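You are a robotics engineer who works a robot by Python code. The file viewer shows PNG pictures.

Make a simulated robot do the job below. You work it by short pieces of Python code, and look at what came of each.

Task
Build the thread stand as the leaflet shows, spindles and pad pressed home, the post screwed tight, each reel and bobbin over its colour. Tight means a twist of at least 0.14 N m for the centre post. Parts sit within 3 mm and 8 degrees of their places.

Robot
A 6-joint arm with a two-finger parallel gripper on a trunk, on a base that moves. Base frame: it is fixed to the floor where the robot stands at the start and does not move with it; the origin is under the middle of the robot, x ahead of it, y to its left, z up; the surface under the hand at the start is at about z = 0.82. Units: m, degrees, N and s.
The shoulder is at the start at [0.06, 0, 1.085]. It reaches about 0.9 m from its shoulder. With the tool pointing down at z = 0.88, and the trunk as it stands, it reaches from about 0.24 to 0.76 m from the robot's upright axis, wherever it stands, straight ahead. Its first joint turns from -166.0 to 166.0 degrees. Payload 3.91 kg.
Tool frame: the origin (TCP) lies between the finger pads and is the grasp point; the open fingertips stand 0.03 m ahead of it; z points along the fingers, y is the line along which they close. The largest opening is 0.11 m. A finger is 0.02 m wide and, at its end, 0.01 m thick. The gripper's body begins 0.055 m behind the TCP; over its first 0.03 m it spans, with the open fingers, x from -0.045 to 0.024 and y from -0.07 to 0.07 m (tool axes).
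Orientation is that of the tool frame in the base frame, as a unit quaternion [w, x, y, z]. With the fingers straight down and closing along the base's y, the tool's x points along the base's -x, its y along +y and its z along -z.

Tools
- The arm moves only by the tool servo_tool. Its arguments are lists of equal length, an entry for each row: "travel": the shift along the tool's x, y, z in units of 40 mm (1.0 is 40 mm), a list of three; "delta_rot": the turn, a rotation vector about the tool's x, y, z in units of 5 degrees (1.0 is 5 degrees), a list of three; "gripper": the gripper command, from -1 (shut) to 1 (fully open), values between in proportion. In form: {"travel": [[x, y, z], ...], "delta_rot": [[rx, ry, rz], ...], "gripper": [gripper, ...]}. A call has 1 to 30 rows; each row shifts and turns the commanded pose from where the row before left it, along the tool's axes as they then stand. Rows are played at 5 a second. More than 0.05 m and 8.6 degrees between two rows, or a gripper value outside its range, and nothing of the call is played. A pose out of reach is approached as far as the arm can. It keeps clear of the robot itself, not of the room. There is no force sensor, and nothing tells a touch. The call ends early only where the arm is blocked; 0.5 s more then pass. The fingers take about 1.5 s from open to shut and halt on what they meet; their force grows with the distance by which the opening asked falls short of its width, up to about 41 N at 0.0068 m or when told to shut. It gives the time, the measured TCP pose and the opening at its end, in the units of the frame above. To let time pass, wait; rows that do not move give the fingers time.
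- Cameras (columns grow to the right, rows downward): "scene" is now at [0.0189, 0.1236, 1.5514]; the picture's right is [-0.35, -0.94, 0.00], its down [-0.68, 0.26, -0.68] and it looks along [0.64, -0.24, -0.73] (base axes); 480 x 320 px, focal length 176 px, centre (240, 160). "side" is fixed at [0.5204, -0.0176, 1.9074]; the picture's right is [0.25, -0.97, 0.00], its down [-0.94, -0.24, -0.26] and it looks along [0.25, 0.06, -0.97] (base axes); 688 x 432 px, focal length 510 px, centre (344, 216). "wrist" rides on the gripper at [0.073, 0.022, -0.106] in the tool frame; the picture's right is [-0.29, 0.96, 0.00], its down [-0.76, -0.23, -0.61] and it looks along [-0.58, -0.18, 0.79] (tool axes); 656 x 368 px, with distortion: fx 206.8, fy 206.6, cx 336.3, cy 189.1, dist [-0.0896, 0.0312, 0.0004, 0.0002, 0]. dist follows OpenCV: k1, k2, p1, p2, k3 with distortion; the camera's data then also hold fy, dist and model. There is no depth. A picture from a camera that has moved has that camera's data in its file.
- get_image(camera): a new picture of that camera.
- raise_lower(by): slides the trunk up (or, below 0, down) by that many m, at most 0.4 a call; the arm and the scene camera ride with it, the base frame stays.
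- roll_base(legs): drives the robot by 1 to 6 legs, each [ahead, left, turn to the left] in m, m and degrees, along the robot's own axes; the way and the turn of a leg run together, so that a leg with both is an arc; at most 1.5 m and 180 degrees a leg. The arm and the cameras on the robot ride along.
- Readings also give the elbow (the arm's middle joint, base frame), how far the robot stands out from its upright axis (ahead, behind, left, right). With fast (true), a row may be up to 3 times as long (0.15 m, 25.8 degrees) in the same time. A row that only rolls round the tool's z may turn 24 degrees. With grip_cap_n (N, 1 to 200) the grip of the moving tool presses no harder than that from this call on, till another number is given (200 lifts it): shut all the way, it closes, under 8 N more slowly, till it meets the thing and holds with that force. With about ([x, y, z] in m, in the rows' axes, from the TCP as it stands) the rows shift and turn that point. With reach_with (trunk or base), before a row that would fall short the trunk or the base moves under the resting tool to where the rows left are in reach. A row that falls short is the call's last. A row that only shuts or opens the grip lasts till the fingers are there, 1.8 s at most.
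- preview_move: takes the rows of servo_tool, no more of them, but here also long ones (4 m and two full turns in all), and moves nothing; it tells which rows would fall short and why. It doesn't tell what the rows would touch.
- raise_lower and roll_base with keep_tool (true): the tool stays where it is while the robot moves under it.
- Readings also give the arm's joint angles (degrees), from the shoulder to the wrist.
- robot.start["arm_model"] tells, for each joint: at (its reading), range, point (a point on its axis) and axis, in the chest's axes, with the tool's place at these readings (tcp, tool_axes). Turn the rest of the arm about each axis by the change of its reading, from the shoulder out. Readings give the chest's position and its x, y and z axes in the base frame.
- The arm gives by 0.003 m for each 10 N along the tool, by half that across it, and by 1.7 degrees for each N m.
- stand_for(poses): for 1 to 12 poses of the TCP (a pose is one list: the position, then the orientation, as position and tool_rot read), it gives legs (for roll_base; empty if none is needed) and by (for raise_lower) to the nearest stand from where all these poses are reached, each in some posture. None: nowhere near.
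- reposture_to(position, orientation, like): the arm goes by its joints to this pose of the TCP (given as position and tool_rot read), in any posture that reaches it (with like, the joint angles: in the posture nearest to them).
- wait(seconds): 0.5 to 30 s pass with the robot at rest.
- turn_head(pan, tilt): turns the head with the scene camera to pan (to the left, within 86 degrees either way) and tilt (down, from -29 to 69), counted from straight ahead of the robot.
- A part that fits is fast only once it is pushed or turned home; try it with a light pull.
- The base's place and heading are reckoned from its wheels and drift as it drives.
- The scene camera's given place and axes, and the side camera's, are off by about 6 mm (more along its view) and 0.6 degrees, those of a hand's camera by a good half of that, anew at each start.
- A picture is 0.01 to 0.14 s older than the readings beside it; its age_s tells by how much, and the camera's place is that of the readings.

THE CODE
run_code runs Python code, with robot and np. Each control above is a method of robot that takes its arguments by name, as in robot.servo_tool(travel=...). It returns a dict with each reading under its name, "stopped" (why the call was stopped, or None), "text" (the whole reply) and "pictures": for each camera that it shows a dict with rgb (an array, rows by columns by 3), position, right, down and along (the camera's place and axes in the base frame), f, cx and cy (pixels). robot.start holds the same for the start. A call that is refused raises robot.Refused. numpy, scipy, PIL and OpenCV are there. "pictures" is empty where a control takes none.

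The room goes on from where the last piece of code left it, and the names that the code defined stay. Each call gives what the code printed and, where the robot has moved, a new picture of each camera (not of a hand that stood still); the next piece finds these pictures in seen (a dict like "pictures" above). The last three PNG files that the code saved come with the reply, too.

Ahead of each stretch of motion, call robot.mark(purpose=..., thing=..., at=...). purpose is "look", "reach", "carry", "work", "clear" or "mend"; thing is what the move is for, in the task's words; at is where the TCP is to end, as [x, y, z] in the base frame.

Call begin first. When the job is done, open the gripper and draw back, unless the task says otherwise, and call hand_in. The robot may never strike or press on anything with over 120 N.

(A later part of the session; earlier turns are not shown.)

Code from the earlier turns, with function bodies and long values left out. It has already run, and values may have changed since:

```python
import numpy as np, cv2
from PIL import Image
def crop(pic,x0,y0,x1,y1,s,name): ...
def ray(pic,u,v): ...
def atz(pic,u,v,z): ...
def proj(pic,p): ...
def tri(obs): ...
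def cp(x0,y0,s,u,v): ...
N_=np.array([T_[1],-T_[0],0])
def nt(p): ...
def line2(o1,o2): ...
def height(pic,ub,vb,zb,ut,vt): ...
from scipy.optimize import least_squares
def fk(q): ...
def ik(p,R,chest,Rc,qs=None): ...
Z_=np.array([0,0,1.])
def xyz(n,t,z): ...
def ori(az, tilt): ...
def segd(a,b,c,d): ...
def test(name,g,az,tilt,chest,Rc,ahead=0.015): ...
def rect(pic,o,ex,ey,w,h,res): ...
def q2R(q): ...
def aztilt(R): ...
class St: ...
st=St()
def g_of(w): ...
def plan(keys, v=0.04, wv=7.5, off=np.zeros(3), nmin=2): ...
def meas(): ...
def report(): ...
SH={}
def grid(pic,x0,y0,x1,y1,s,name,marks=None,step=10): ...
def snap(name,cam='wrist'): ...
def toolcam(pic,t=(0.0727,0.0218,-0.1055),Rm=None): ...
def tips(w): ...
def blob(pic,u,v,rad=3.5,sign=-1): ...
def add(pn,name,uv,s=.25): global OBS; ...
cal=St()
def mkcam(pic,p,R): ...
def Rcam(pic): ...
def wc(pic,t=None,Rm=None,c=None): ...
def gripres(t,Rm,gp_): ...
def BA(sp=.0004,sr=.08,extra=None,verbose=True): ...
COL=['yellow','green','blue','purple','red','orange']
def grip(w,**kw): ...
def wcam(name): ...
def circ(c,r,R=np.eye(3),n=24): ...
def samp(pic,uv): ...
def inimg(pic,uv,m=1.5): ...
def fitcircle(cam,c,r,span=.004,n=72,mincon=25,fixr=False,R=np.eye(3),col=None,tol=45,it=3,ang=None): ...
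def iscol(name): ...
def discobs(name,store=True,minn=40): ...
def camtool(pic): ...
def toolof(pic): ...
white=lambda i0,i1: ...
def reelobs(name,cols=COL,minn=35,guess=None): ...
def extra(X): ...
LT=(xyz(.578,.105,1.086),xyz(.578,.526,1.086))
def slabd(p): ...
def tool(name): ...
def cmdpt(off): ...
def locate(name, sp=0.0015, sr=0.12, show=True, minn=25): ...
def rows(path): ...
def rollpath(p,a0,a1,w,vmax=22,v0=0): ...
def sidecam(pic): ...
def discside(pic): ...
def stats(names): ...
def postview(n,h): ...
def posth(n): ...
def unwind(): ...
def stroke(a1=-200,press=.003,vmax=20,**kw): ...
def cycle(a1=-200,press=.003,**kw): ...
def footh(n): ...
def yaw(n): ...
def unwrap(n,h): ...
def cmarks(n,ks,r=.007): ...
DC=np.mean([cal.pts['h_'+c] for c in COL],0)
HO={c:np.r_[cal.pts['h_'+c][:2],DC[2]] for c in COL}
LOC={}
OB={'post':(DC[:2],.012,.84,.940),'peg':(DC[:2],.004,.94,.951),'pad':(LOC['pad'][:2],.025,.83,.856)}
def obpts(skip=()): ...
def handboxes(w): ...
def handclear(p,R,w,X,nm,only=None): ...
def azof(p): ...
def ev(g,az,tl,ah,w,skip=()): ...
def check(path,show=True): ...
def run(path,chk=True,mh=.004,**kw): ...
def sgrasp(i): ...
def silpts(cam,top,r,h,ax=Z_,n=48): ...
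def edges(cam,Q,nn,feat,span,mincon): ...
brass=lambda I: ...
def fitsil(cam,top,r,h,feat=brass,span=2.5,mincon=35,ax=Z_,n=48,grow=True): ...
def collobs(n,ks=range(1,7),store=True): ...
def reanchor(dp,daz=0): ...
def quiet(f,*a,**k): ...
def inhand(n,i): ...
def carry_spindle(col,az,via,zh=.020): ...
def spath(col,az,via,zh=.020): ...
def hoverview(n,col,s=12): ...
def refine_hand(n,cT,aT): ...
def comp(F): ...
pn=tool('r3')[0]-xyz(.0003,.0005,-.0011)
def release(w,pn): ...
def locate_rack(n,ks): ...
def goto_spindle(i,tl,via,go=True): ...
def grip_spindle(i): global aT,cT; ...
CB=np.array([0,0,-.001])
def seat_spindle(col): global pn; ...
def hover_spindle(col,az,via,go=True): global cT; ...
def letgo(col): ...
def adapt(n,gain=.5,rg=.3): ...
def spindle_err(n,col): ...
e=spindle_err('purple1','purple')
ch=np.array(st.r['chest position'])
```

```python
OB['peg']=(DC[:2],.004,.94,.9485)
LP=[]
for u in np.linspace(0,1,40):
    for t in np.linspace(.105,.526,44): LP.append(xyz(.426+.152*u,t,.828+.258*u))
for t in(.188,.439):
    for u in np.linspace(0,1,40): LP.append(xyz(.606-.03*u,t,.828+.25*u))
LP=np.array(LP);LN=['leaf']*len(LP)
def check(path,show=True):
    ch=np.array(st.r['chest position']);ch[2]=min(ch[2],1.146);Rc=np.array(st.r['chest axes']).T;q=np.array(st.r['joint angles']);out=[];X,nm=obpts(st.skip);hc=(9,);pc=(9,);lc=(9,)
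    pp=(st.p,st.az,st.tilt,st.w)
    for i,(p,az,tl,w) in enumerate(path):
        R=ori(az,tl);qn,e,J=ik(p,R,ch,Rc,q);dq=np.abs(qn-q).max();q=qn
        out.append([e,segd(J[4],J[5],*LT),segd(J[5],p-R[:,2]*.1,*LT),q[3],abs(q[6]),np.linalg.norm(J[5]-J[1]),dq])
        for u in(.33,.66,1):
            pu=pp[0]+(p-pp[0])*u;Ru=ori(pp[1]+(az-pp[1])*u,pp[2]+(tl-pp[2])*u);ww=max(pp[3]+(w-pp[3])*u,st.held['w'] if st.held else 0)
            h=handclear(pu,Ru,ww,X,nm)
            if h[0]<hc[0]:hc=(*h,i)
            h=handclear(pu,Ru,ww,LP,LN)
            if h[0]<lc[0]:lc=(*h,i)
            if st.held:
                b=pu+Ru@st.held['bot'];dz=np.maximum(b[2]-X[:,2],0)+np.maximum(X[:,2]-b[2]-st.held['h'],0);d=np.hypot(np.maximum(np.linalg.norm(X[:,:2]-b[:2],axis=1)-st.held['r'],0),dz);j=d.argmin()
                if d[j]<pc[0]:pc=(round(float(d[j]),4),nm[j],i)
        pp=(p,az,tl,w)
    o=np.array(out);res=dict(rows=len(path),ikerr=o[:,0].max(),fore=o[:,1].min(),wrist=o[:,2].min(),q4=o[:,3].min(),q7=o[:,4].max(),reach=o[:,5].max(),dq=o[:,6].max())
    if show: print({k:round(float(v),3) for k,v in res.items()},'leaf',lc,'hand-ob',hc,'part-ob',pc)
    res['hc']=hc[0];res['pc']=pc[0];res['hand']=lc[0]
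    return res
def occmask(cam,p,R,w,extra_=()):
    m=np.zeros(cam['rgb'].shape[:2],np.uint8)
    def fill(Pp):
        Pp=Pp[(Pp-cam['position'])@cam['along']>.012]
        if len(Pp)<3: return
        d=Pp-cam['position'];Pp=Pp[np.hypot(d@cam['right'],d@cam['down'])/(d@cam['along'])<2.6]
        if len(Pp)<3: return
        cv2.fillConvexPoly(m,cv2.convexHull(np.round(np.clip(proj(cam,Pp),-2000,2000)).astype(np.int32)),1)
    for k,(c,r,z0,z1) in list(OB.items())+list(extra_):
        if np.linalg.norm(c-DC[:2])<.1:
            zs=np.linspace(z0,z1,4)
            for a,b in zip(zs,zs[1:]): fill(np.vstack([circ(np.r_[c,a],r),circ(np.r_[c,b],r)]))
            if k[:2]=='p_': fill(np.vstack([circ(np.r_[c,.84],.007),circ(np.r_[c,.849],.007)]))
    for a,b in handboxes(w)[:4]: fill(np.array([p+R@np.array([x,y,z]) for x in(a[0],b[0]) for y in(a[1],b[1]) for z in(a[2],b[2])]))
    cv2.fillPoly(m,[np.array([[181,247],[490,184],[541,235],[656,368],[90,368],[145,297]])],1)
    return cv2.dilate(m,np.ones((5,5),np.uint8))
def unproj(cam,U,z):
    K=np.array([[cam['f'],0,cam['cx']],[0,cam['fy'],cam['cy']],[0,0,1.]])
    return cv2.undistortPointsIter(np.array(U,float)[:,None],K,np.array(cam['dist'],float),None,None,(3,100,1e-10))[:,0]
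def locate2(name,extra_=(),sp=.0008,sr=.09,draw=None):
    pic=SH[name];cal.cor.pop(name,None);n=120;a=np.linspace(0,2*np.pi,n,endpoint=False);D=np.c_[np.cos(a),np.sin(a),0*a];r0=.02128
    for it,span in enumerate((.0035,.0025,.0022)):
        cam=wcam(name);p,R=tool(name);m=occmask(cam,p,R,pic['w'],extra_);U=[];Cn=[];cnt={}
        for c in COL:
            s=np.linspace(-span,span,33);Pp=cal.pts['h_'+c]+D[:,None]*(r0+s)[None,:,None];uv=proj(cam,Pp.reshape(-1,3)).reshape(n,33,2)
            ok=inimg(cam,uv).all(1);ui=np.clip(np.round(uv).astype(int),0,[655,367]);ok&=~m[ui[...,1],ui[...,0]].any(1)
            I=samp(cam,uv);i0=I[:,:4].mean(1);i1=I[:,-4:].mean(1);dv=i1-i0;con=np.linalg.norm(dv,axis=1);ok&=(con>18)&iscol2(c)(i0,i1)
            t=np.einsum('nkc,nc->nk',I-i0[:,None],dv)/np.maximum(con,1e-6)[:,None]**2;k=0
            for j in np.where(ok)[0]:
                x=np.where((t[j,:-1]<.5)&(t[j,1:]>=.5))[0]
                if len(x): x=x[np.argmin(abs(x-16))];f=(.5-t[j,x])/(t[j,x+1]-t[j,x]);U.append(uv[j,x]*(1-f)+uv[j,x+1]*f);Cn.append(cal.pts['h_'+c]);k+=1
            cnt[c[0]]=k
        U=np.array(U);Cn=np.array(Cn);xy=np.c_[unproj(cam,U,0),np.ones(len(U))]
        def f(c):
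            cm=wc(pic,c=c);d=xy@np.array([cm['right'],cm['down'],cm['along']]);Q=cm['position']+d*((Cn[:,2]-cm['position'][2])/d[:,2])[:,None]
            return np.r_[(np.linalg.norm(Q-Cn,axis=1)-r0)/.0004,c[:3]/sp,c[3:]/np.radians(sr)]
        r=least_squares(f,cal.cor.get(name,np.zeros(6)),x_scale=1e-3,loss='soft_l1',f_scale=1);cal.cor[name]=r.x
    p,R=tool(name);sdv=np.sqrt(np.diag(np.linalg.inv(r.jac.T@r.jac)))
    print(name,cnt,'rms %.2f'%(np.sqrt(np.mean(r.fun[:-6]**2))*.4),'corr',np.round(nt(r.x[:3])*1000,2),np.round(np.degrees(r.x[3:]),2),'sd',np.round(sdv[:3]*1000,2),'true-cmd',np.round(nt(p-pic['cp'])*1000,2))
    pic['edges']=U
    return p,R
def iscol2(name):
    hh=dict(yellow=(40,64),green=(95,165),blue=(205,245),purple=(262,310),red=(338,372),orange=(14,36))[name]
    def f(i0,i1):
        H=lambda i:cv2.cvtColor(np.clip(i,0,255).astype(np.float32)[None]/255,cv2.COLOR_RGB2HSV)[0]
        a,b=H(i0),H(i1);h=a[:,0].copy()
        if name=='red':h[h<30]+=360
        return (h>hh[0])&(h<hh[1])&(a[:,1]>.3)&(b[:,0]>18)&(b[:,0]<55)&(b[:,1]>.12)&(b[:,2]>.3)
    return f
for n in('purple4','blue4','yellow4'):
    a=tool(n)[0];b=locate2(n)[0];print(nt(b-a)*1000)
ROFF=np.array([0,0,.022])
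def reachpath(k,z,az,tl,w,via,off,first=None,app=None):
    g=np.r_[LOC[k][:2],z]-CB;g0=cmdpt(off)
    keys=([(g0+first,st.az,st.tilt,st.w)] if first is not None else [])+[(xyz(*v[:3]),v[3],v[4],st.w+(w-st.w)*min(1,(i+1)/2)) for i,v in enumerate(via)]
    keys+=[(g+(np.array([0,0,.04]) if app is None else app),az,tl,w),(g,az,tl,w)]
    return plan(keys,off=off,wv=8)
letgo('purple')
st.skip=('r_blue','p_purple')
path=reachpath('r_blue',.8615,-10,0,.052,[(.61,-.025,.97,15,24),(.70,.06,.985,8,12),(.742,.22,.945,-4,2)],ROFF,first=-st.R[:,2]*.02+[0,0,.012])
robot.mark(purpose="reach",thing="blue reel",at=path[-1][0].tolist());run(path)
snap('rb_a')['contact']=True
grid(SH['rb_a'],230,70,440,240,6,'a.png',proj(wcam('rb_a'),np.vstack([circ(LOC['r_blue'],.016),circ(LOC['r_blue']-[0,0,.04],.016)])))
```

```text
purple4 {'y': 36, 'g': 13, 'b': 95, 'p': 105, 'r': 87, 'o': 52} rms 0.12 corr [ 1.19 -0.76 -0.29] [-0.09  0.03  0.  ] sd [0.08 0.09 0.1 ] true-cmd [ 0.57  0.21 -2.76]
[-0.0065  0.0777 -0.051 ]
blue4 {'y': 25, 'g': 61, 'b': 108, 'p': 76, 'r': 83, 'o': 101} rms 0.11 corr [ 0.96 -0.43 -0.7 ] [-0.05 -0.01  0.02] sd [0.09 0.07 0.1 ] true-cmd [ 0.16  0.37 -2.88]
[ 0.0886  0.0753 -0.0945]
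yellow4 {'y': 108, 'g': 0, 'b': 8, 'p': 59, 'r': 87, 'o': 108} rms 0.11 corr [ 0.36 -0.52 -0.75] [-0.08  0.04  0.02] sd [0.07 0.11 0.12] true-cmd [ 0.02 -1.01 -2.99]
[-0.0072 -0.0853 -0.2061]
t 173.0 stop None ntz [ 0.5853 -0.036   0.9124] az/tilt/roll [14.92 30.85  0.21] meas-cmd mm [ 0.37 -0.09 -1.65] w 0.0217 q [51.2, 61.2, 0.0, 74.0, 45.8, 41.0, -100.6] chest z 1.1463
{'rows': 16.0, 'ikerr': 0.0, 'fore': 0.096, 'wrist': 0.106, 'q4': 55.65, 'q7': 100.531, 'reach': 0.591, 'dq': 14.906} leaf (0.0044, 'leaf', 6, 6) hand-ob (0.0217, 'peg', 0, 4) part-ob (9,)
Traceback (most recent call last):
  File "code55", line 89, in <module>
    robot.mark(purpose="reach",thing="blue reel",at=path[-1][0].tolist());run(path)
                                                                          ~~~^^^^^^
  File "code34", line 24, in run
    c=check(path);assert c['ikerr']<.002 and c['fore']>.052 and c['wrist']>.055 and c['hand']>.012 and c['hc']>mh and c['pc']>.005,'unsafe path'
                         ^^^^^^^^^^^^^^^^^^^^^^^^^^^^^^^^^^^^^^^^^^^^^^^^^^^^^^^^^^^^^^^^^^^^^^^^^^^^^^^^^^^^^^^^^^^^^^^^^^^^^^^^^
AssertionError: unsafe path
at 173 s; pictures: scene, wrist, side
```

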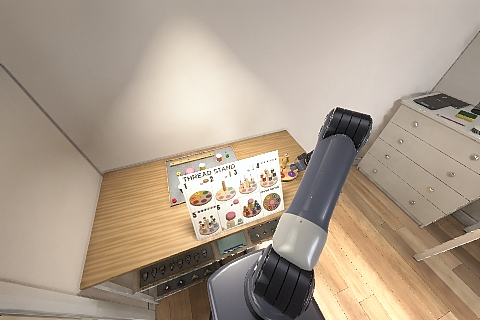

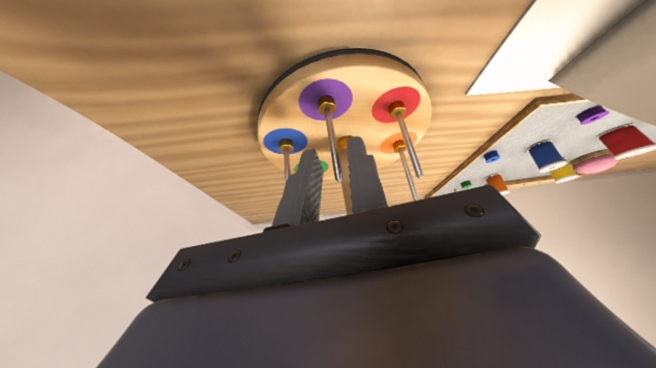

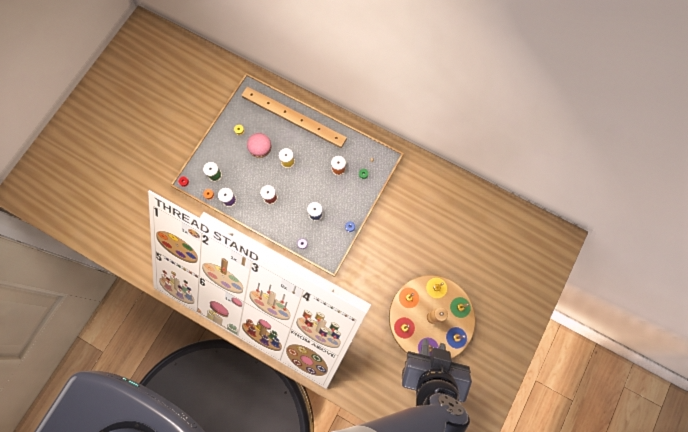

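```python
def good(c): return c['ikerr']<.001 and c['fore']>.058 and c['wrist']>.065 and c['hand']>.02 and c['hc']>.006 and c['pc']>.012
def reelview(n,k):
    cam=wcam(n);return grid(SH[n],260,95,410,230,6,None,proj(cam,np.vstack([circ(LOC[k],.016),circ(LOC[k]-[0,0,.04],.016)])))
path=reachpath('r_blue',.8615,-10,0,.052,[(.615,-.03,.972,15,24),(.72,.03,.985,8,12),(.755,.19,.95,-4,2)],ROFF,first=-st.R[:,2]*.02+[0,0,.012])
if good(check(path)):
    robot.mark(purpose="reach",thing="blue reel",at=path[-1][0].tolist());run(path,chk=False)
    snap('rb_a')['contact']=True
    Image.fromarray(reelview('rb_a','r_blue')).save('a.png')
```

```text
{'rows': 17.0, 'ikerr': 0.0, 'fore': 0.096, 'wrist': 0.132, 'q4': 46.349, 'q7': 100.538, 'reach': 0.62, 'dq': 14.466} leaf (0.0381, 'leaf', 6, 7) hand-ob (0.0282, 'peg', 0, 4) part-ob (9,)
t 177.6 stop None ntz [0.7329 0.3049 0.8831] az/tilt/roll [-9.85 -0.07  0.34] meas-cmd mm [-0.71 -2.61 -1.4 ] w 0.0517 q [3.7, 67.7, 0.0, 59.1, 0.4, 53.3, 5.9] chest z 1.147
rb_a cam in read tool [  71.5    22.   -104.08] in cmd tool [  71.67   18.51 -102.9 ] rot vs cmd [-0.21  0.07 -0.13] vs read [ 0.13 -0.    0.02]
at 178 s; pictures: scene, wrist, side, a.png
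```

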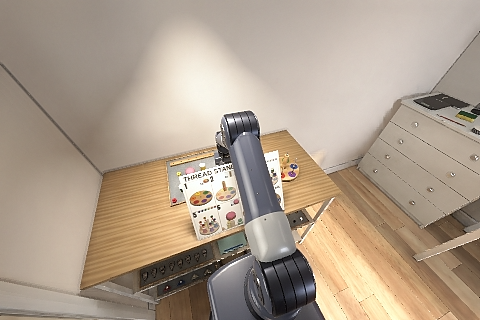

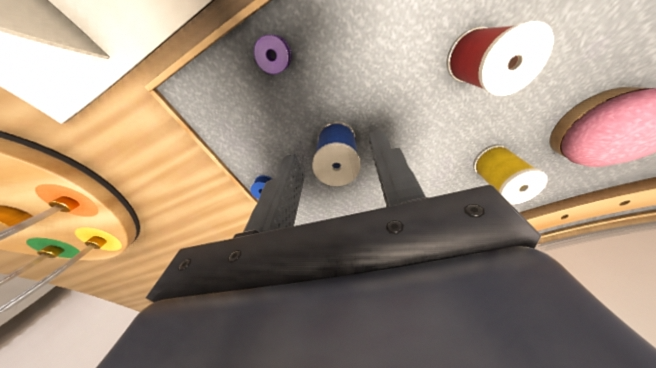

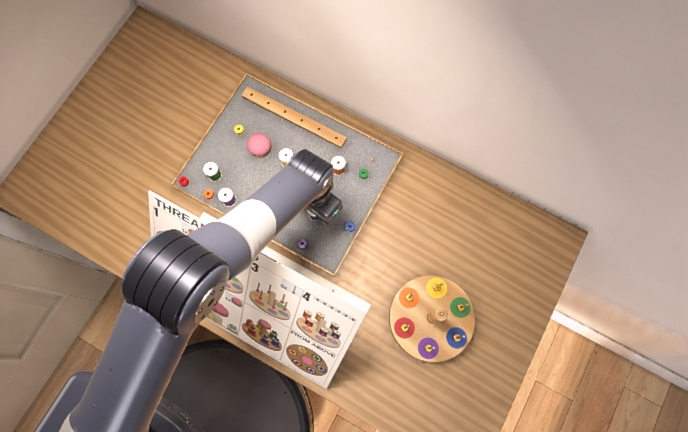

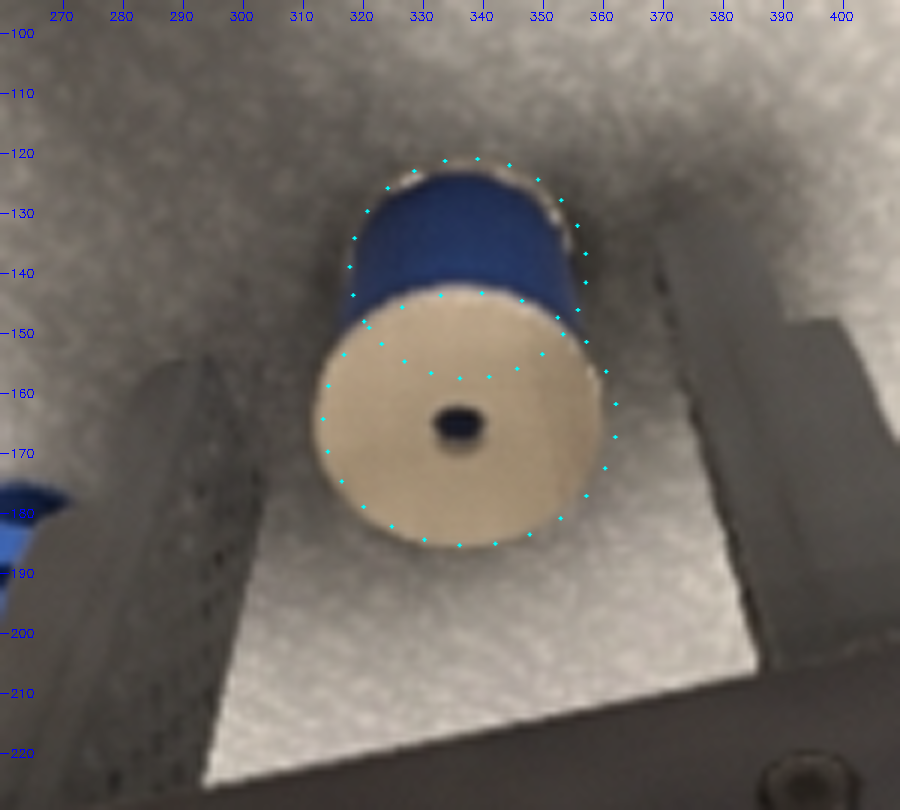

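```python
def fit_top(n,g,rb=.003,rf=.0156,show=True):
    cam=wcam(n);d=cam['position']-g;a0=np.degrees(np.arctan2(d[1],d[0]));g=np.array(g)
    u=proj(cam,g);im=np.asarray(cam['rgb'],float).mean(2);x0,y0=int(round(u[0])),int(round(u[1]));k=9
    sub=cv2.GaussianBlur(im,(0,0),1.6)[y0-k:y0+k+1,x0-k:x0+k+1];j=np.unravel_index(sub.argmin(),sub.shape)
    g=atz(cam,x0-k+j[1],y0-k+j[0]+.7,g[2])
    b=fitcircle(cam,g,rb,span=.0018,n=40,ang=(a0-100,a0+100),mincon=20,it=4,fixr=True)
    f=fitcircle(cam,b['c'] if b else g,rf,span=.002,n=60,ang=(a0+100,a0+260),mincon=22,fixr=True)
    p,R=tool(n)
    if show: print(n,'bore',None if not b else (np.round(R.T@(b['c']-p)*1000,2),b['n'],round(b['rms']*1000,2)),'flange',None if not f else (np.round(R.T@(f['c']-p)*1000,2),f['n'],round(f['rms']*1000,2)))
    return b,f
cam=wcam('rb_a');g=LOC['r_blue'];d=cam['position']-g;a0=np.degrees(np.arctan2(d[1],d[0]))
b,f=fit_top('rb_a',g)
print(fitcircle(cam,b['c'],.003,span=.0018,n=40,ang=(a0-110,a0+110),mincon=20,it=4))
print(fitcircle(cam,b['c'],.0156,span=.002,n=60,ang=(a0+80,a0+280),mincon=18))
print(fitcircle(cam,b['c']-[0,0,.003],.0156,span=.002,n=60,ang=(a0-50,a0+50),mincon=25,fixr=True)['c']-b['c'])
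def center_close(n,c,off,w1,cap):
    p,R=tool(n);v=R.T@Z_;L=R.T@(c-p);L=L+v*((off[2]-L[2])/v[2]);e=L-off;print('part axis in tool',np.round(e*1000,2));assert np.abs(e).max()<.007
    tg=st.p+R@np.array([e[0]*.8 if abs(e[0])>.0012 else 0,e[1]*.85,0])
    run([(tg,st.az,st.tilt,w1),(tg,st.az,st.tilt,0)],chk=False,grip_cap_n=cap)
center_close('rb_a',b['c'],ROFF,.042,15)
snap('rb_b')['contact']=True
b2,f2=fit_top('rb_b',b['c'])
cam=wcam('rb_b')
grid(SH['rb_b'],290,105,385,200,11,'a.png',proj(cam,np.vstack([circ(b2['c'],.0156),circ(b2['c'],.003,n=12),circ(b2['c']-[0,0,.04],.0156)])))
```

```text
rb_a bore (array([ 0.13,  1.41, 13.49]), 34, 0.16) flange (array([ 0.02,  1.28, 13.49]), 58, 0.14)
{'c': array([0.7862, 0.1148, 0.8692]), 'r': np.float64(0.0026110938695126976), 'n': 40, 'rms': 0.0001258451108769406, 'uv': array([336.0194, 165.6416])}
{'c': array([0.7865, 0.1144, 0.8692]), 'r': np.float64(0.015652437495486535), 'n': 59, 'rms': 0.0001423085975582099, 'uv': array([335.9141, 166.3816])}
[-0.      0.0001 -0.003 ]
part axis in tool [0.12 1.37 0.  ]
t 179.9 stop None ntz [0.7326 0.3075 0.884 ] az/tilt/roll [-9.97 -0.22 -0.05] meas-cmd mm [-1.27 -1.16 -0.51] w 0.0296 q [3.5, 67.6, 0.0, 59.2, 0.0, 53.4, 6.4] chest z 1.147
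rb_b cam in read tool [  70.86   20.72 -105.24] in cmd tool [  71.5    19.4  -104.99] rot vs cmd [ 0.06  0.09 -0.06] vs read [ 0.01 -0.13 -0.02]
rb_b bore (array([-0.64, -0.4 , 14.8 ]), 34, 0.12) flange (array([-0.91, -0.31, 14.8 ]), 36, 0.19)
at 180 s; pictures: scene, wrist, side, a.png
```

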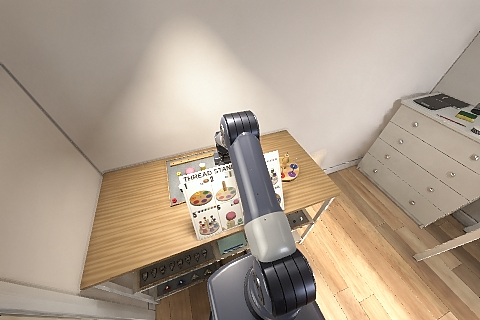

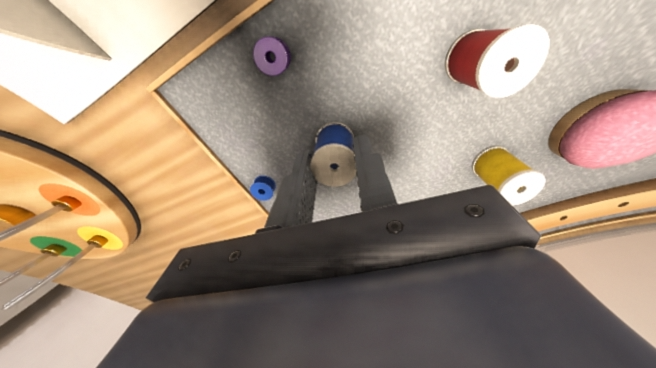

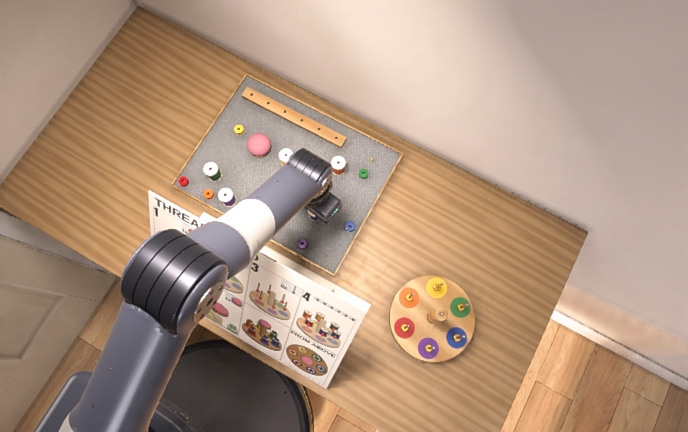

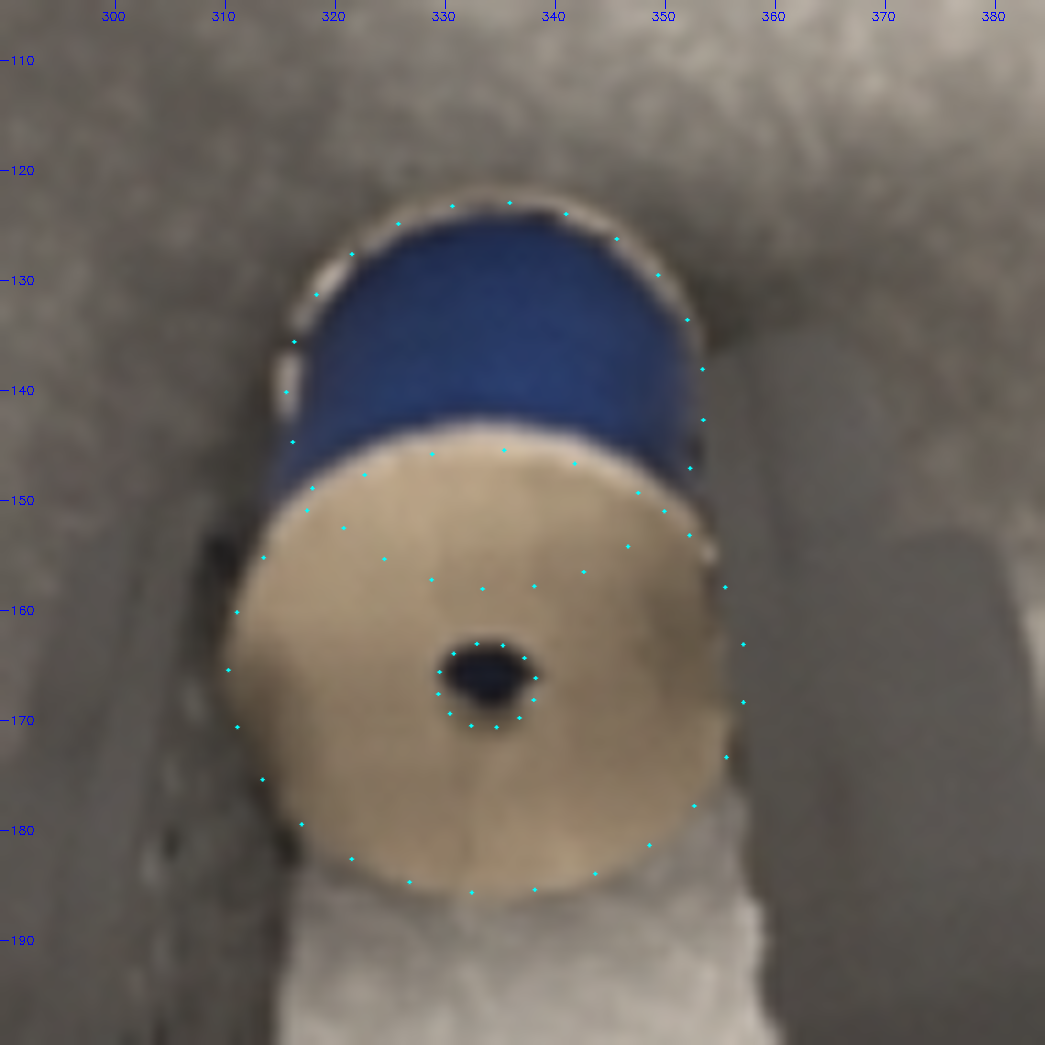

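```python
RZ,RH,RF=.8705,.0425,.0155
for c in COL: LOC['r_'+c][2]=RZ
def part_inhand(n,g,H,rf,rb=.003):
    b,f=fit_top(n,g,rb,rf);p,R=tool(n);cs=[x['c'] for x in(b,f) if x and x['n']>20];c=np.mean(cs,0)
    if len(cs)==2 and np.linalg.norm(cs[0]-cs[1])>.0008: c=cs[0];print('bore and flange differ')
    t=R.T@(c-p);t[1]*=.4
    return t,R.T@Z_
tT,aT=part_inhand('rb_b',np.r_[b2['c'][:2],RZ],RH,RF);print(tT*1000,aT)
cam=wcam('rb_b');p,R=tool('rb_b');c=p+R@tT;d=cam['position']-c;a0=np.degrees(np.arctan2(d[1],d[0]))
o=fitcircle(cam,c-[0,0,RH],RF,span=.0015,n=40,ang=(a0-60,a0+60),mincon=10,fixr=True);print('bottom',o and R.T@(o['c']-p)*1000)
TIPZ=.9095
def hold(k,w,H,r): st.held=dict(w=w,bot=tT-aT*H,r=r,h=H,k=k);OB.pop(k);st.skip=()
def cpath(goal,az,via,lift=None):
    off=st.held['bot'];b0=cmdpt(off);hv=goal-CB;tl=st.tilt
    keys=[(b0+(np.array([0,0,.03]) if lift is None else lift),st.az,tl,0)]+[(xyz(*v[:3]),v[3],tl,0) for v in via]+[(hv+[0,0,.012],az,tl,0),(hv,az,tl,0)]
    return plan(keys,off=off,wv=8)
def heldob(n):
    p,R=toolof(SH[n]);b=p+R@st.held['bot'];return [('held',(b[:2],st.held['r']+.001,b[2],b[2]+st.held['h']))]
def holdview(n,goal,s=6):
    p,R=tool(n);cam=wcam(n);b=p+R@st.held['bot'];t=p+R@tT;print('bottom - tip',np.round(nt(b-goal)*1000,2),'axis',np.round(nt(R@aT),4))
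    return grid(SH[n],275,60,395,200,s,None,proj(cam,np.vstack([circ(t,st.held['r']-.0005),circ(t,.003,n=8),circ(b,st.held['r']-.0005),np.array([goal-[0,0,z] for z in np.arange(0,.061,.01)])])))
def hover(col,az,via,z=.011,lift=None,goal=None):
    goal=np.r_[HO[col][:2],TIPZ] if goal is None else goal;path=cpath(goal+[0,0,z],az,via,lift)
    if not good(check(path)): print('REFUSED');return False
    k=st.held['k'];robot.mark(purpose="carry",thing={'r':col+' reel','b':col+' bobbin','p':'pad'}[k[0]],at=(path[-1][0]-[0,0,z+{'r':.061,'b':.019,'p':.008}[k[0]]]).tolist());run(path,chk=False)
    n=k+'_h';snap(n)['contact']=True;p,R=locate2(n,heldob(n));adapt(n)
    if k[0]!='p': fit_top(n,p+R@tT,.003,st.held['r']-.0005)
    Image.fromarray(holdview(n,goal)).save('b.png');return True
hold('r_blue',.031,RH,.016)
hover('blue',-60,[(.75,.2,.915,-20),(.735,.02,.945,-42),(.675,-.065,.945,-56)])
```

```text
rb_b bore (array([ 0.1 , -0.16, 13.47]), 34, 0.14) flange (array([-0.05, -0.02, 13.47]), 35, 0.17)
[ 0.025  -0.0353 13.4681] [ 0.0028 -0.001  -1.    ]
bottom [ 0.2138  0.0681 55.9688]
{'rows': 16.0, 'ikerr': 0.0, 'fore': 0.1, 'wrist': 0.156, 'q4': 25.326, 'q7': 19.118, 'reach': 0.67, 'dq': 8.435} leaf (0.0628, 'leaf', 6, 2) hand-ob (0.0279, 'post', 2, 15) part-ob (0.0115, 'p_blue', 15)
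REFUSED
at 180 s; pictures: none, as the robot has not moved
```

```python
def good(c): return c['ikerr']<.001 and c['fore']>.058 and c['wrist']>.065 and c['hand']>.02 and c['hc']>.006 and c['pc']>.0095
hover('blue',-60,[(.75,.2,.915,-20),(.735,.02,.945,-42),(.675,-.065,.945,-56)])
```

```text
{'rows': 16.0, 'ikerr': 0.0, 'fore': 0.1, 'wrist': 0.156, 'q4': 25.326, 'q7': 19.118, 'reach': 0.67, 'dq': 8.435} leaf (0.0628, 'leaf', 6, 2) hand-ob (0.0279, 'post', 2, 15) part-ob (0.0115, 'p_blue', 15)
t 184.1 stop None ntz [ 0.641  -0.0767  0.9752] az/tilt/roll [-59.93   0.02  -0.41] meas-cmd mm [ 0.53 -1.98 -2.27] w 0.0296 q [40.8, 68.3, 0.0, 39.3, -0.2, 72.6, 19.2] chest z 1.1474
r_blue_h cam in read tool [  73.32   21.32 -103.49] in cmd tool [  71.41   21.43 -101.03] rot vs cmd [0.29 0.1  0.05] vs read [-0.12  0.13  0.12]
r_blue_h {'y': 107, 'g': 91, 'b': 86, 'p': 105, 'r': 36, 'o': 22} rms 0.11 corr [ 0.24  0.64 -0.63] [-0.03  0.1   0.03] sd [0.27 0.21 0.15] true-cmd [ 0.5  -1.15 -3.64]
r_blue_h bore (array([ 0.09, -0.17, 13.47]), 40, 0.02) flange (array([-0.  , -0.38, 13.47]), 50, 0.22)
bottom - tip [ 0.09 -1.35  8.37] axis [0.005  0.0054 1.    ]
at 184 s; pictures: scene, wrist, side, b.png
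```

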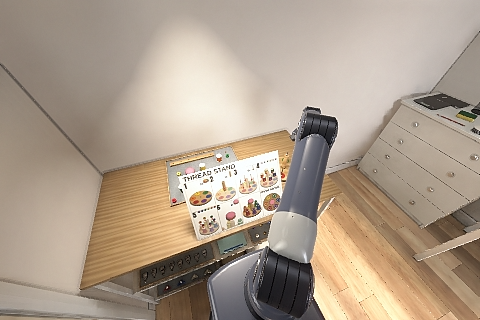

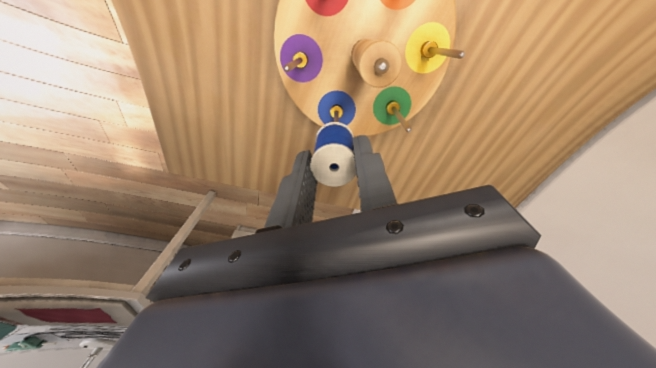

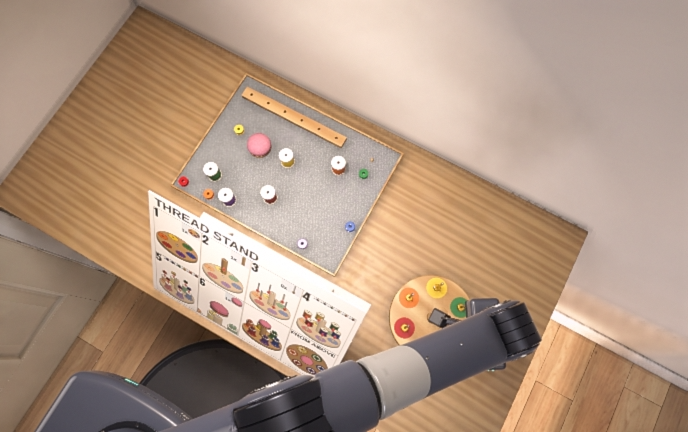

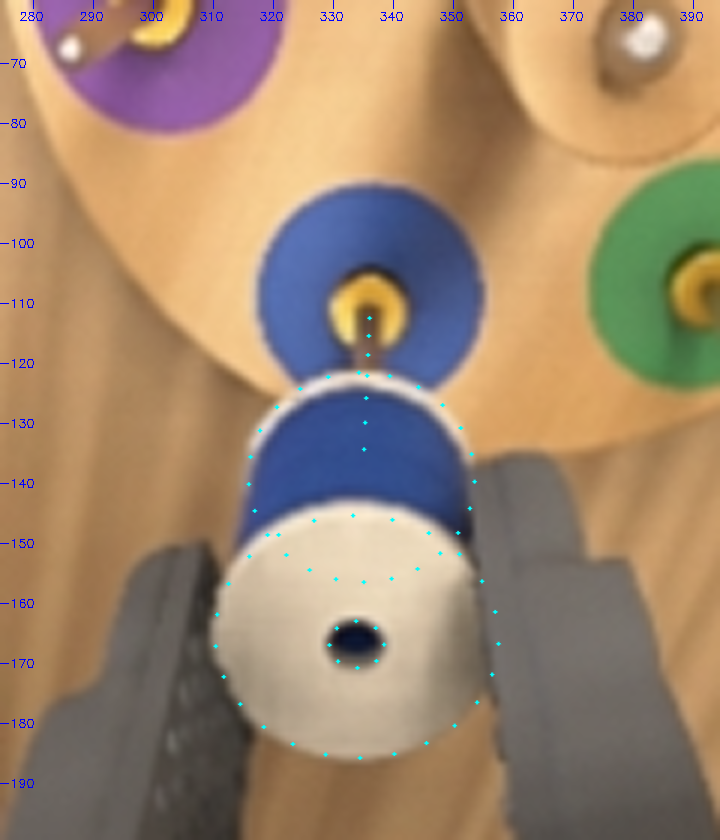

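```python
cam=wcam('r_blue_h')
grid(SH['r_blue_h'],270,30,480,140,7,'a.png',proj(cam,np.array([np.r_[HO[c][:2],TIPZ] for c in COL]+[np.r_[DC[:2],.948]])))
def setdown(col,seatz,eng=.005):
    global pn
    k=st.held['k'];n=k+'_h';goal=np.r_[HO[col][:2],TIPZ];p,R=tool(n);e=p+R@st.held['bot']-goal
    assert np.linalg.norm(e[:2])<.005
    b=st.p-np.r_[e[:2]*.8,0];zc=(p-st.p)[2]
    ez=e[2]-(zc-CB[2])*.5
    run(plan([(b-[0,0,ez-.004],st.az,st.tilt,0),(b-[0,0,ez+eng],st.az,st.tilt,0)],v=.005),chk=False)
    n=k+'_e';snap(n)['contact']=True;p,R=locate2(n,heldob(n));b_,f_=fit_top(n,p+R@tT,.003,st.held['r']-.0005);v1=holdview(n,goal,5)
    e=p+R@st.held['bot']-goal;mv=np.linalg.norm((R.T@(b_['c']-p)-tT)) if b_ else 9
    if e[2]>-.003 or mv>.0012: Image.fromarray(v1).save('c.png');print('NOT ON',e,mv);return False
    pn=st.p-np.r_[e[:2]*.5,e[2]+TIPZ-seatz]
    run(plan([(pn,st.az,st.tilt,0)],v=.016),chk=False)
    n=k+'_s';snap(n)['contact']=True;p,R=locate2(n,heldob(n));v2=holdview(n,goal,5)
    Image.fromarray(np.hstack([v1,v2])).save('c.png');e=p+R@st.held['bot'];print('bottom above seat mm %.2f'%((e[2]-seatz)*1000))
    return abs(e[2]-seatz)<.0025
ok=setdown('blue',.8485);print(ok)
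```

```text
t 185.5 stop None ntz [ 0.6401 -0.074   0.9624] az/tilt/roll [-59.93   0.05  -0.25] meas-cmd mm [-0.63  0.16 -0.12] w 0.0296 q [40.7, 68.8, 0.0, 40.3, -0.2, 70.9, 19.3] chest z 1.1475
r_blue_e cam in read tool [  72.74   22.79 -106.26] in cmd tool [  73.3    22.71 -105.98] rot vs cmd [0.22 0.01 0.07] vs read [-0.03  0.06  0.13]
r_blue_e {'y': 98, 'g': 83, 'b': 75, 'p': 105, 'r': 38, 'o': 24} rms 0.12 corr [ 0.18 -0.26  0.33] [-0.08  0.11  0.04] sd [0.25 0.24 0.16] true-cmd [-0.22  0.1   0.43]
r_blue_e bore (array([ 0.09, -0.17, 13.47]), 40, 0.02) flange (array([-0.1 , -0.25, 13.47]), 48, 0.18)
bottom - tip [-0.33  0.37 -2.51] axis [0.0027 0.0061 1.    ]
NOT ON [-0.0002  0.0004 -0.0025] 0.0001508164069295553
False
at 186 s; pictures: scene, wrist, side, a.png, c.png
```

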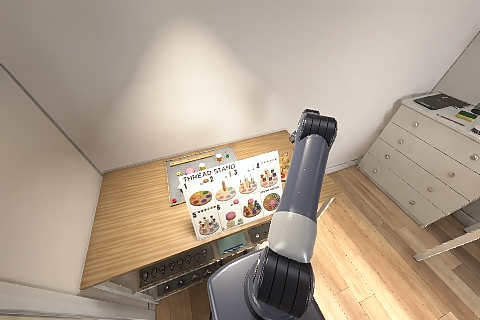

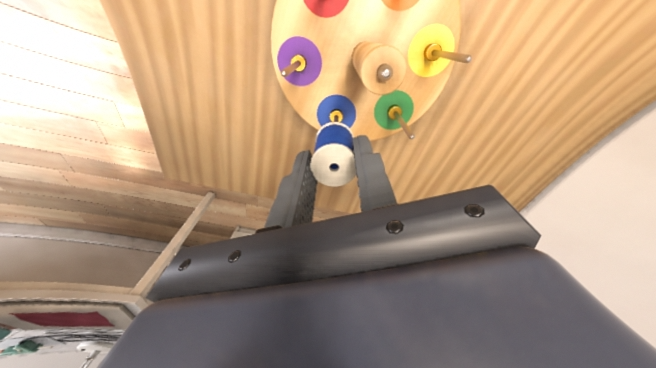

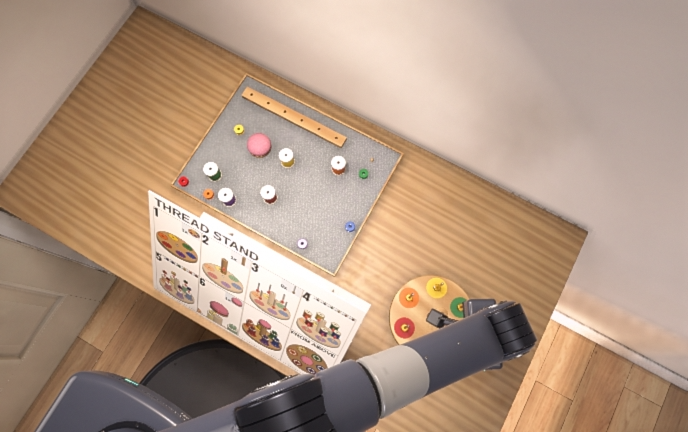

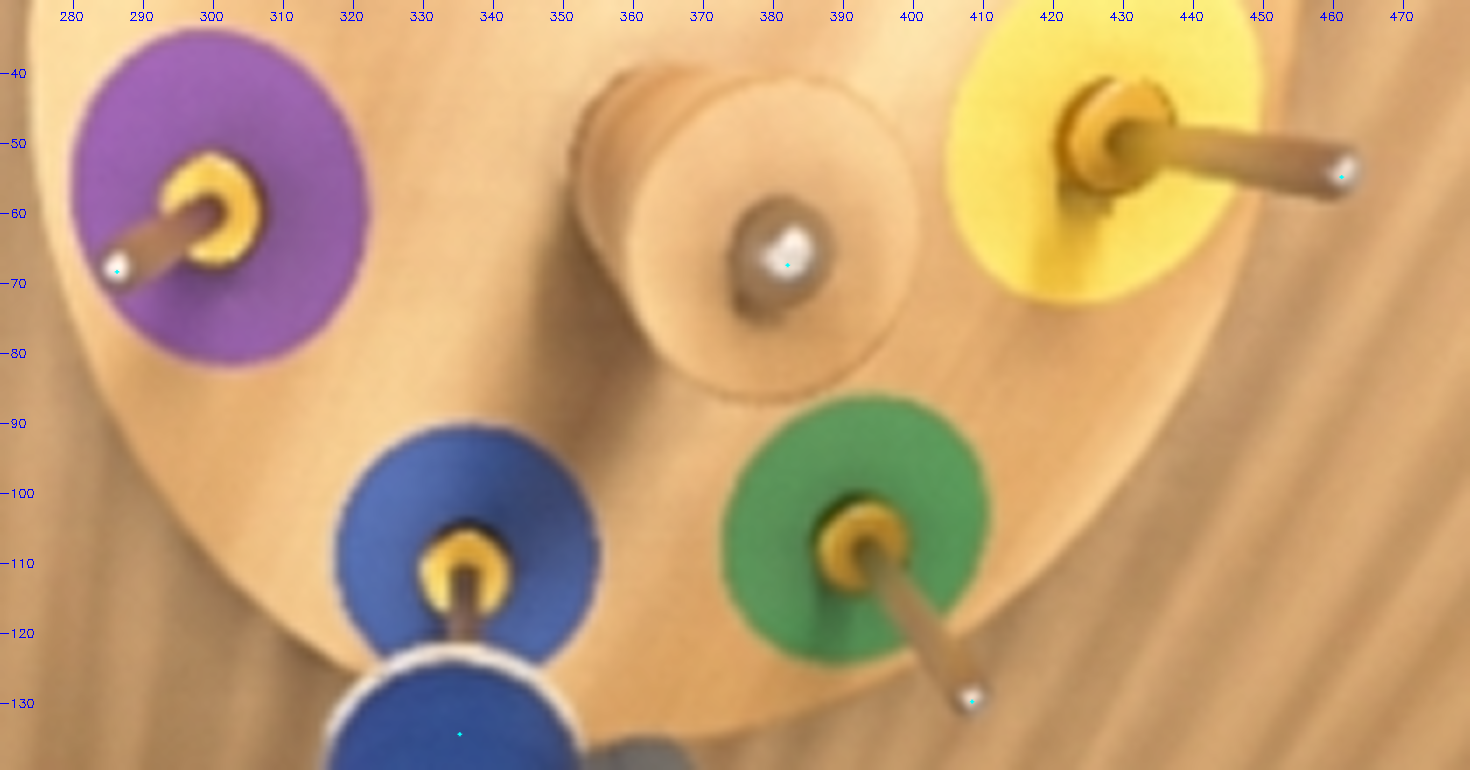

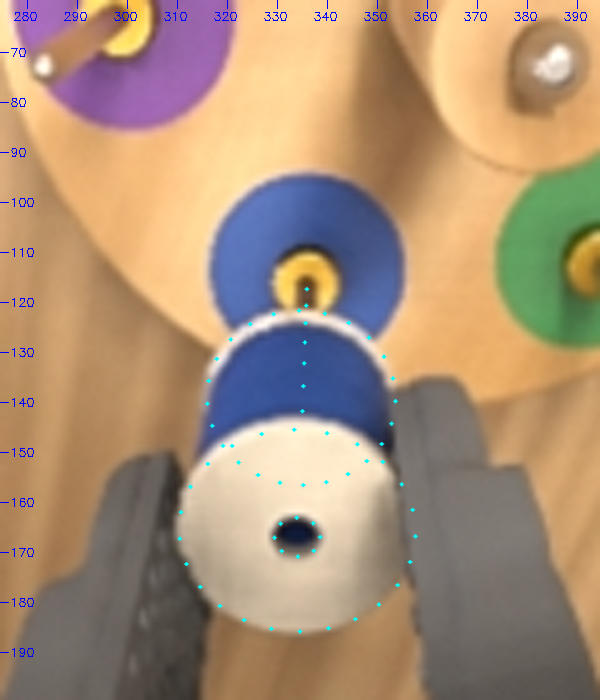

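```python
def finish(col,seatz,n):
    global pn
    k=st.held['k'];goal=np.r_[HO[col][:2],TIPZ];p,R=tool(n);e=p+R@st.held['bot']-goal
    pn=st.p-np.r_[e[:2]*.5,e[2]+TIPZ-seatz]
    run(plan([(pn,st.az,st.tilt,0)],v=.016),chk=False)
    n=k+'_s';snap(n)['contact']=True;p,R=locate2(n,heldob(n));v2=holdview(n,goal,5)
    e=p+R@st.held['bot'];print('bottom above seat mm %.2f'%((e[2]-seatz)*1000))
    return abs(e[2]-seatz)<.0025,v2
run(plan([(st.p-[0,0,.006],st.az,st.tilt,0)],v=.005),chk=False)
n='r_blue_e2';snap(n)['contact']=True;p,R=locate2(n,heldob(n));fit_top(n,p+R@tT,.003,.0155);v1=holdview(n,np.r_[HO['blue'][:2],TIPZ],5)
if (p+R@st.held['bot'])[2]<TIPZ-.0065:
    ok,v2=finish('blue',.8485,n);Image.fromarray(np.hstack([v1,v2])).save('c.png');print(ok)
```

```text
t 186.4 stop None ntz [ 0.6405 -0.0743  0.9568] az/tilt/roll [-59.93   0.05  -0.25] meas-cmd mm [-0.14 -0.13  0.28] w 0.0296 q [40.7, 69.4, 0.0, 40.4, -0.2, 70.2, 19.2] chest z 1.1475
r_blue_e2 cam in read tool [  73.21   20.75 -104.25] in cmd tool [  73.27   20.94 -104.38] rot vs cmd [0.28 0.01 0.02] vs read [0.03 0.06 0.08]
r_blue_e2 {'y': 80, 'g': 80, 'b': 75, 'p': 82, 'r': 34, 'o': 14} rms 0.16 corr [ 0.6   0.55 -0.42] [-0.27  0.31  0.02] sd [0.33 0.38 0.21] true-cmd [-0.    0.4  -0.58]
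r_blue_e2 bore (array([ 0.12, -0.17, 13.47]), 40, 0.03) flange (array([-0.18, -0.27, 13.47]), 48, 0.18)
bottom - tip [-0.27  0.42 -9.52] axis [0.0056 0.0105 0.9999]
t 188.0 stop None ntz [ 0.64   -0.0757  0.9046] az/tilt/roll [-59.93  -0.2   -0.3 ] meas-cmd mm [-0.85 -1.31 -0.44] w 0.0296 q [40.8, 74.6, 0.0, 39.3, -0.1, 66.4, 19.2] chest z 1.1474
r_blue_s cam in read tool [  72.83   23.64 -105.07] in cmd tool [  71.78   22.73 -104.76] rot vs cmd [0.31 0.21 0.01] vs read [0.01 0.01 0.07]
r_blue_s {'y': 70, 'g': 52, 'b': 48, 'p': 107, 'r': 12, 'o': 0} rms 0.10 corr [ 0.18 -0.27 -0.68] [-0.02  0.08 -0.02] sd [0.12 0.1  0.13] true-cmd [-0.2  -1.24 -1.28]
bottom - tip [ -0.32  -0.96 -61.7 ] axis [0.0055 0.0022 1.    ]
bottom above seat mm -0.70
True
at 188 s; pictures: scene, wrist, side, c.png
```

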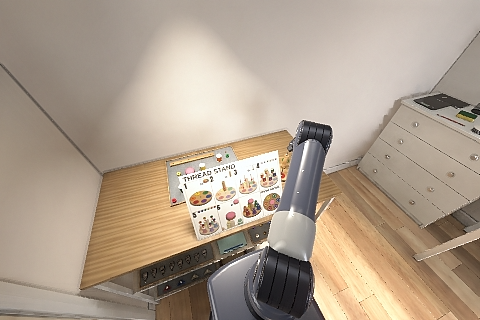

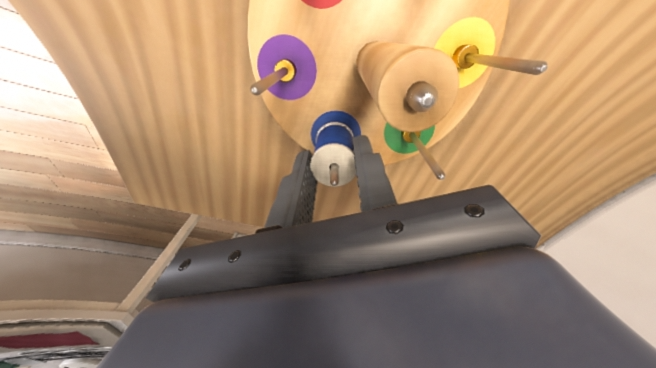

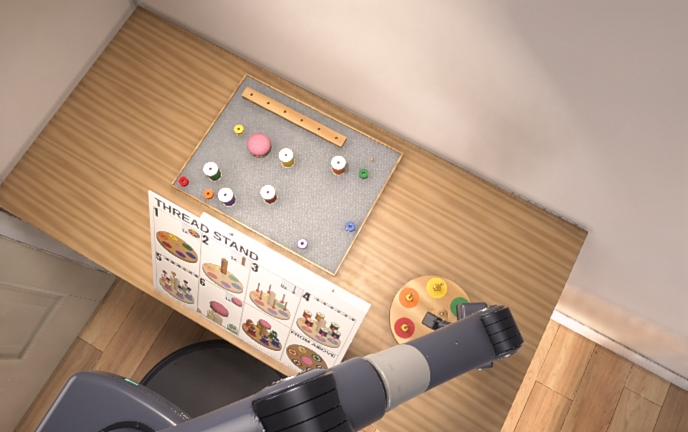

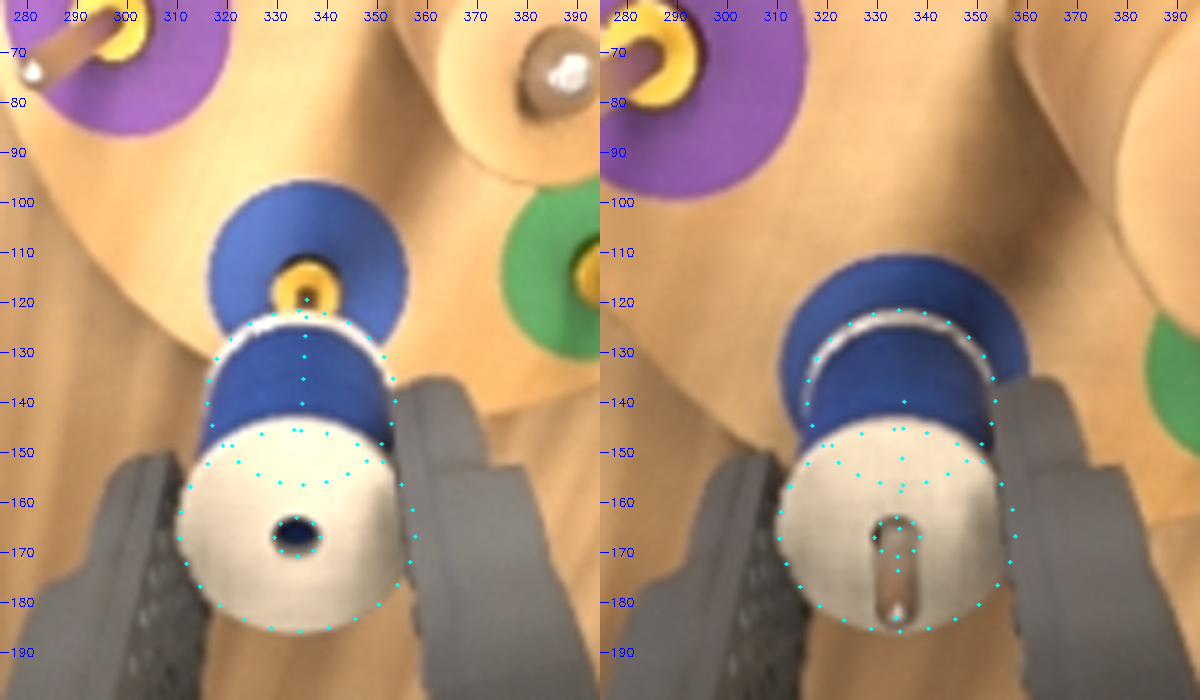

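```python
def setdown(col,seatz,eng=.0075,need=.004):
    k=st.held['k'];n=k+'_h';goal=np.r_[HO[col][:2],TIPZ];p,R=tool(n);e=p+R@st.held['bot']-goal
    assert np.linalg.norm(e[:2])<.005
    b=st.p-np.r_[e[:2]*.85,0];zc=(p-st.p)[2];ez=e[2]-(zc-CB[2])*.7
    run(plan([(b-[0,0,ez-.004],st.az,st.tilt,0),(b-[0,0,ez+eng],st.az,st.tilt,0)],v=.005),chk=False)
    n=k+'_e';snap(n)['contact']=True;p,R=locate2(n,heldob(n));v1=holdview(n,goal,5);mv=0
    if k[0]=='r':
        b_,f_=fit_top(n,p+R@tT,.003,st.held['r']-.0005);mv=np.linalg.norm((R.T@(b_['c']-p)-tT)) if b_ else 9
    e=p+R@st.held['bot']-goal
    if e[2]>-need or mv>.0012: Image.fromarray(v1).save('c.png');print('NOT ON',e,mv);return False
    ok,v2=finish(col,seatz,n);Image.fromarray(np.hstack([v1,v2])).save('c.png');return ok
def letgo2(col,w):
    k=st.held['k'];robot.mark(purpose="clear",thing={'r':col+' reel','b':col+' bobbin','p':'pad'}[k[0]],at=(st.p+[0,0,.05]).tolist())
    run([(st.p.copy(),st.az,st.tilt,w)],chk=False)
    if k[0]=='r': OB['on_'+k]=(HO[col][:2],.016,.848,.8905)
    if k[0]=='b': OB['on_'+k]=(HO[col][:2],.0105,.8905,.9025)
    st.held=None;st.last=('on_'+k,'p_'+col)
def fetch_reel(col,az,tl,via,app=None,first=np.array([0,0,.04]),w=.052):
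    global tT,aT
    k='r_'+col;st.skip=(k,)
    path=reachpath(k,.8625,az,tl,w,via,ROFF,first=first,app=app);c=check(path)
    if not(good({**c,'hc':9}) and c['hc']>.004): print('REFUSED');return False
    robot.mark(purpose="reach",thing=col+" reel",at=path[-1][0].tolist());run(path,chk=False)
    n=k+'_a';snap(n)['contact']=True;adapt(n);b,f=fit_top(n,LOC[k],.003,RF);v1=reelview(n,k)
    if not b or b['n']<20: Image.fromarray(v1).save('a.png');print('NO FIT');return False
    center_close(n,b['c'],ROFF,.042,15)
    n=k+'_b';snap(n)['contact']=True;tT,aT=part_inhand(n,b['c'],RH,RF);p,R=tool(n);c=p+R@tT;print('in hand',np.round(tT*1000,2),np.round(aT,3))
    v2=grid(SH[n],260,95,410,230,6,None,proj(wcam(n),np.vstack([circ(c,RF),circ(c,.003,n=8),circ(c-[0,0,RH],RF)])))
    Image.fromarray(np.hstack([v1[:,150:750],v2[:,150:750]])).save('a.png')
    hold(k,.031,RH,.016);return .027<st.r['width']<.033
letgo2('blue',.046)
if fetch_reel('red',0,0,[(.675,-.065,.955,-54,0),(.74,.04,.96,-36,0),(.75,.28,.935,-8,0)]):
    hover('red',25,[(.75,.30,.915,5),(.735,.11,.935,18),(.66,.045,.94,25)],lift=np.array([0,0,.03])+.003*N_)
```

```text
t 188.6 stop None ntz [ 0.6401 -0.0753  0.9046] az/tilt/roll [-59.93  -0.11  -0.23] meas-cmd mm [-0.76 -0.87 -0.44] w 0.0463 q [40.8, 74.4, 0.0, 39.6, 0.0, 66.0, 19.1] chest z 1.1474
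{'rows': 19.0, 'ikerr': 0.0, 'fore': 0.091, 'wrist': 0.141, 'q4': 26.272, 'q7': 19.206, 'reach': 0.668, 'dq': 8.47} leaf (0.0324, 'leaf', 6, 18) hand-ob (0.0077, 'on_r_blue', 0, 0) part-ob (9,)
t 193.5 stop None ntz [0.7201 0.4126 0.8855] az/tilt/roll [-0.21 -0.03  0.23] meas-cmd mm [ 1.43 -1.25 -0.  ] w 0.0514 q [-7.0, 66.0, 0.0, 62.2, 0.3, 51.7, 7.0] chest z 1.1476
r_red_a cam in read tool [  72.47   22.18 -105.58] in cmd tool [  70.91   20.77 -105.7 ] rot vs cmd [-0.12 -0.09  0.28] vs read [ 0.11 -0.12  0.07]
r_red_a bore (array([ 2.57,  1.27, 15.09]), 40, 0.16) flange (array([ 2.58,  1.12, 15.09]), 40, 0.17)
part axis in tool [2.57 1.25 0.  ]
t 195.9 stop None ntz [0.7171 0.4143 0.8853] az/tilt/roll [-0.21 -0.07 -0.36] meas-cmd mm [-0.32 -0.01 -0.42] w 0.0303 q [-7.5, 65.8, 0.0, 62.9, -0.3, 51.3, 7.8] chest z 1.1477
r_red_b cam in read tool [  72.3    22.92 -105.66] in cmd tool [  72.43   23.74 -105.18] rot vs cmd [ 0.24 -0.2   0.27] vs read [-0.12 -0.27  0.14]
r_red_b bore (array([-0.87, -0.07, 14.95]), 35, 0.14) flange (array([-1.03, -0.02, 14.95]), 45, 0.18)
in hand [-0.95 -0.02 14.95] [-0.001 -0.005 -1.   ]
{'rows': 16.0, 'ikerr': 0.0, 'fore': 0.096, 'wrist': 0.083, 'q4': 44.918, 'q7': 60.253, 'reach': 0.624, 'dq': 7.124} leaf (0.008, 'leaf', 5, 14) hand-ob (0.0234, 'post', 0, 15) part-ob (0.0115, 'p_red', 15)
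REFUSED
at 196 s; pictures: scene, wrist, side, a.png
```

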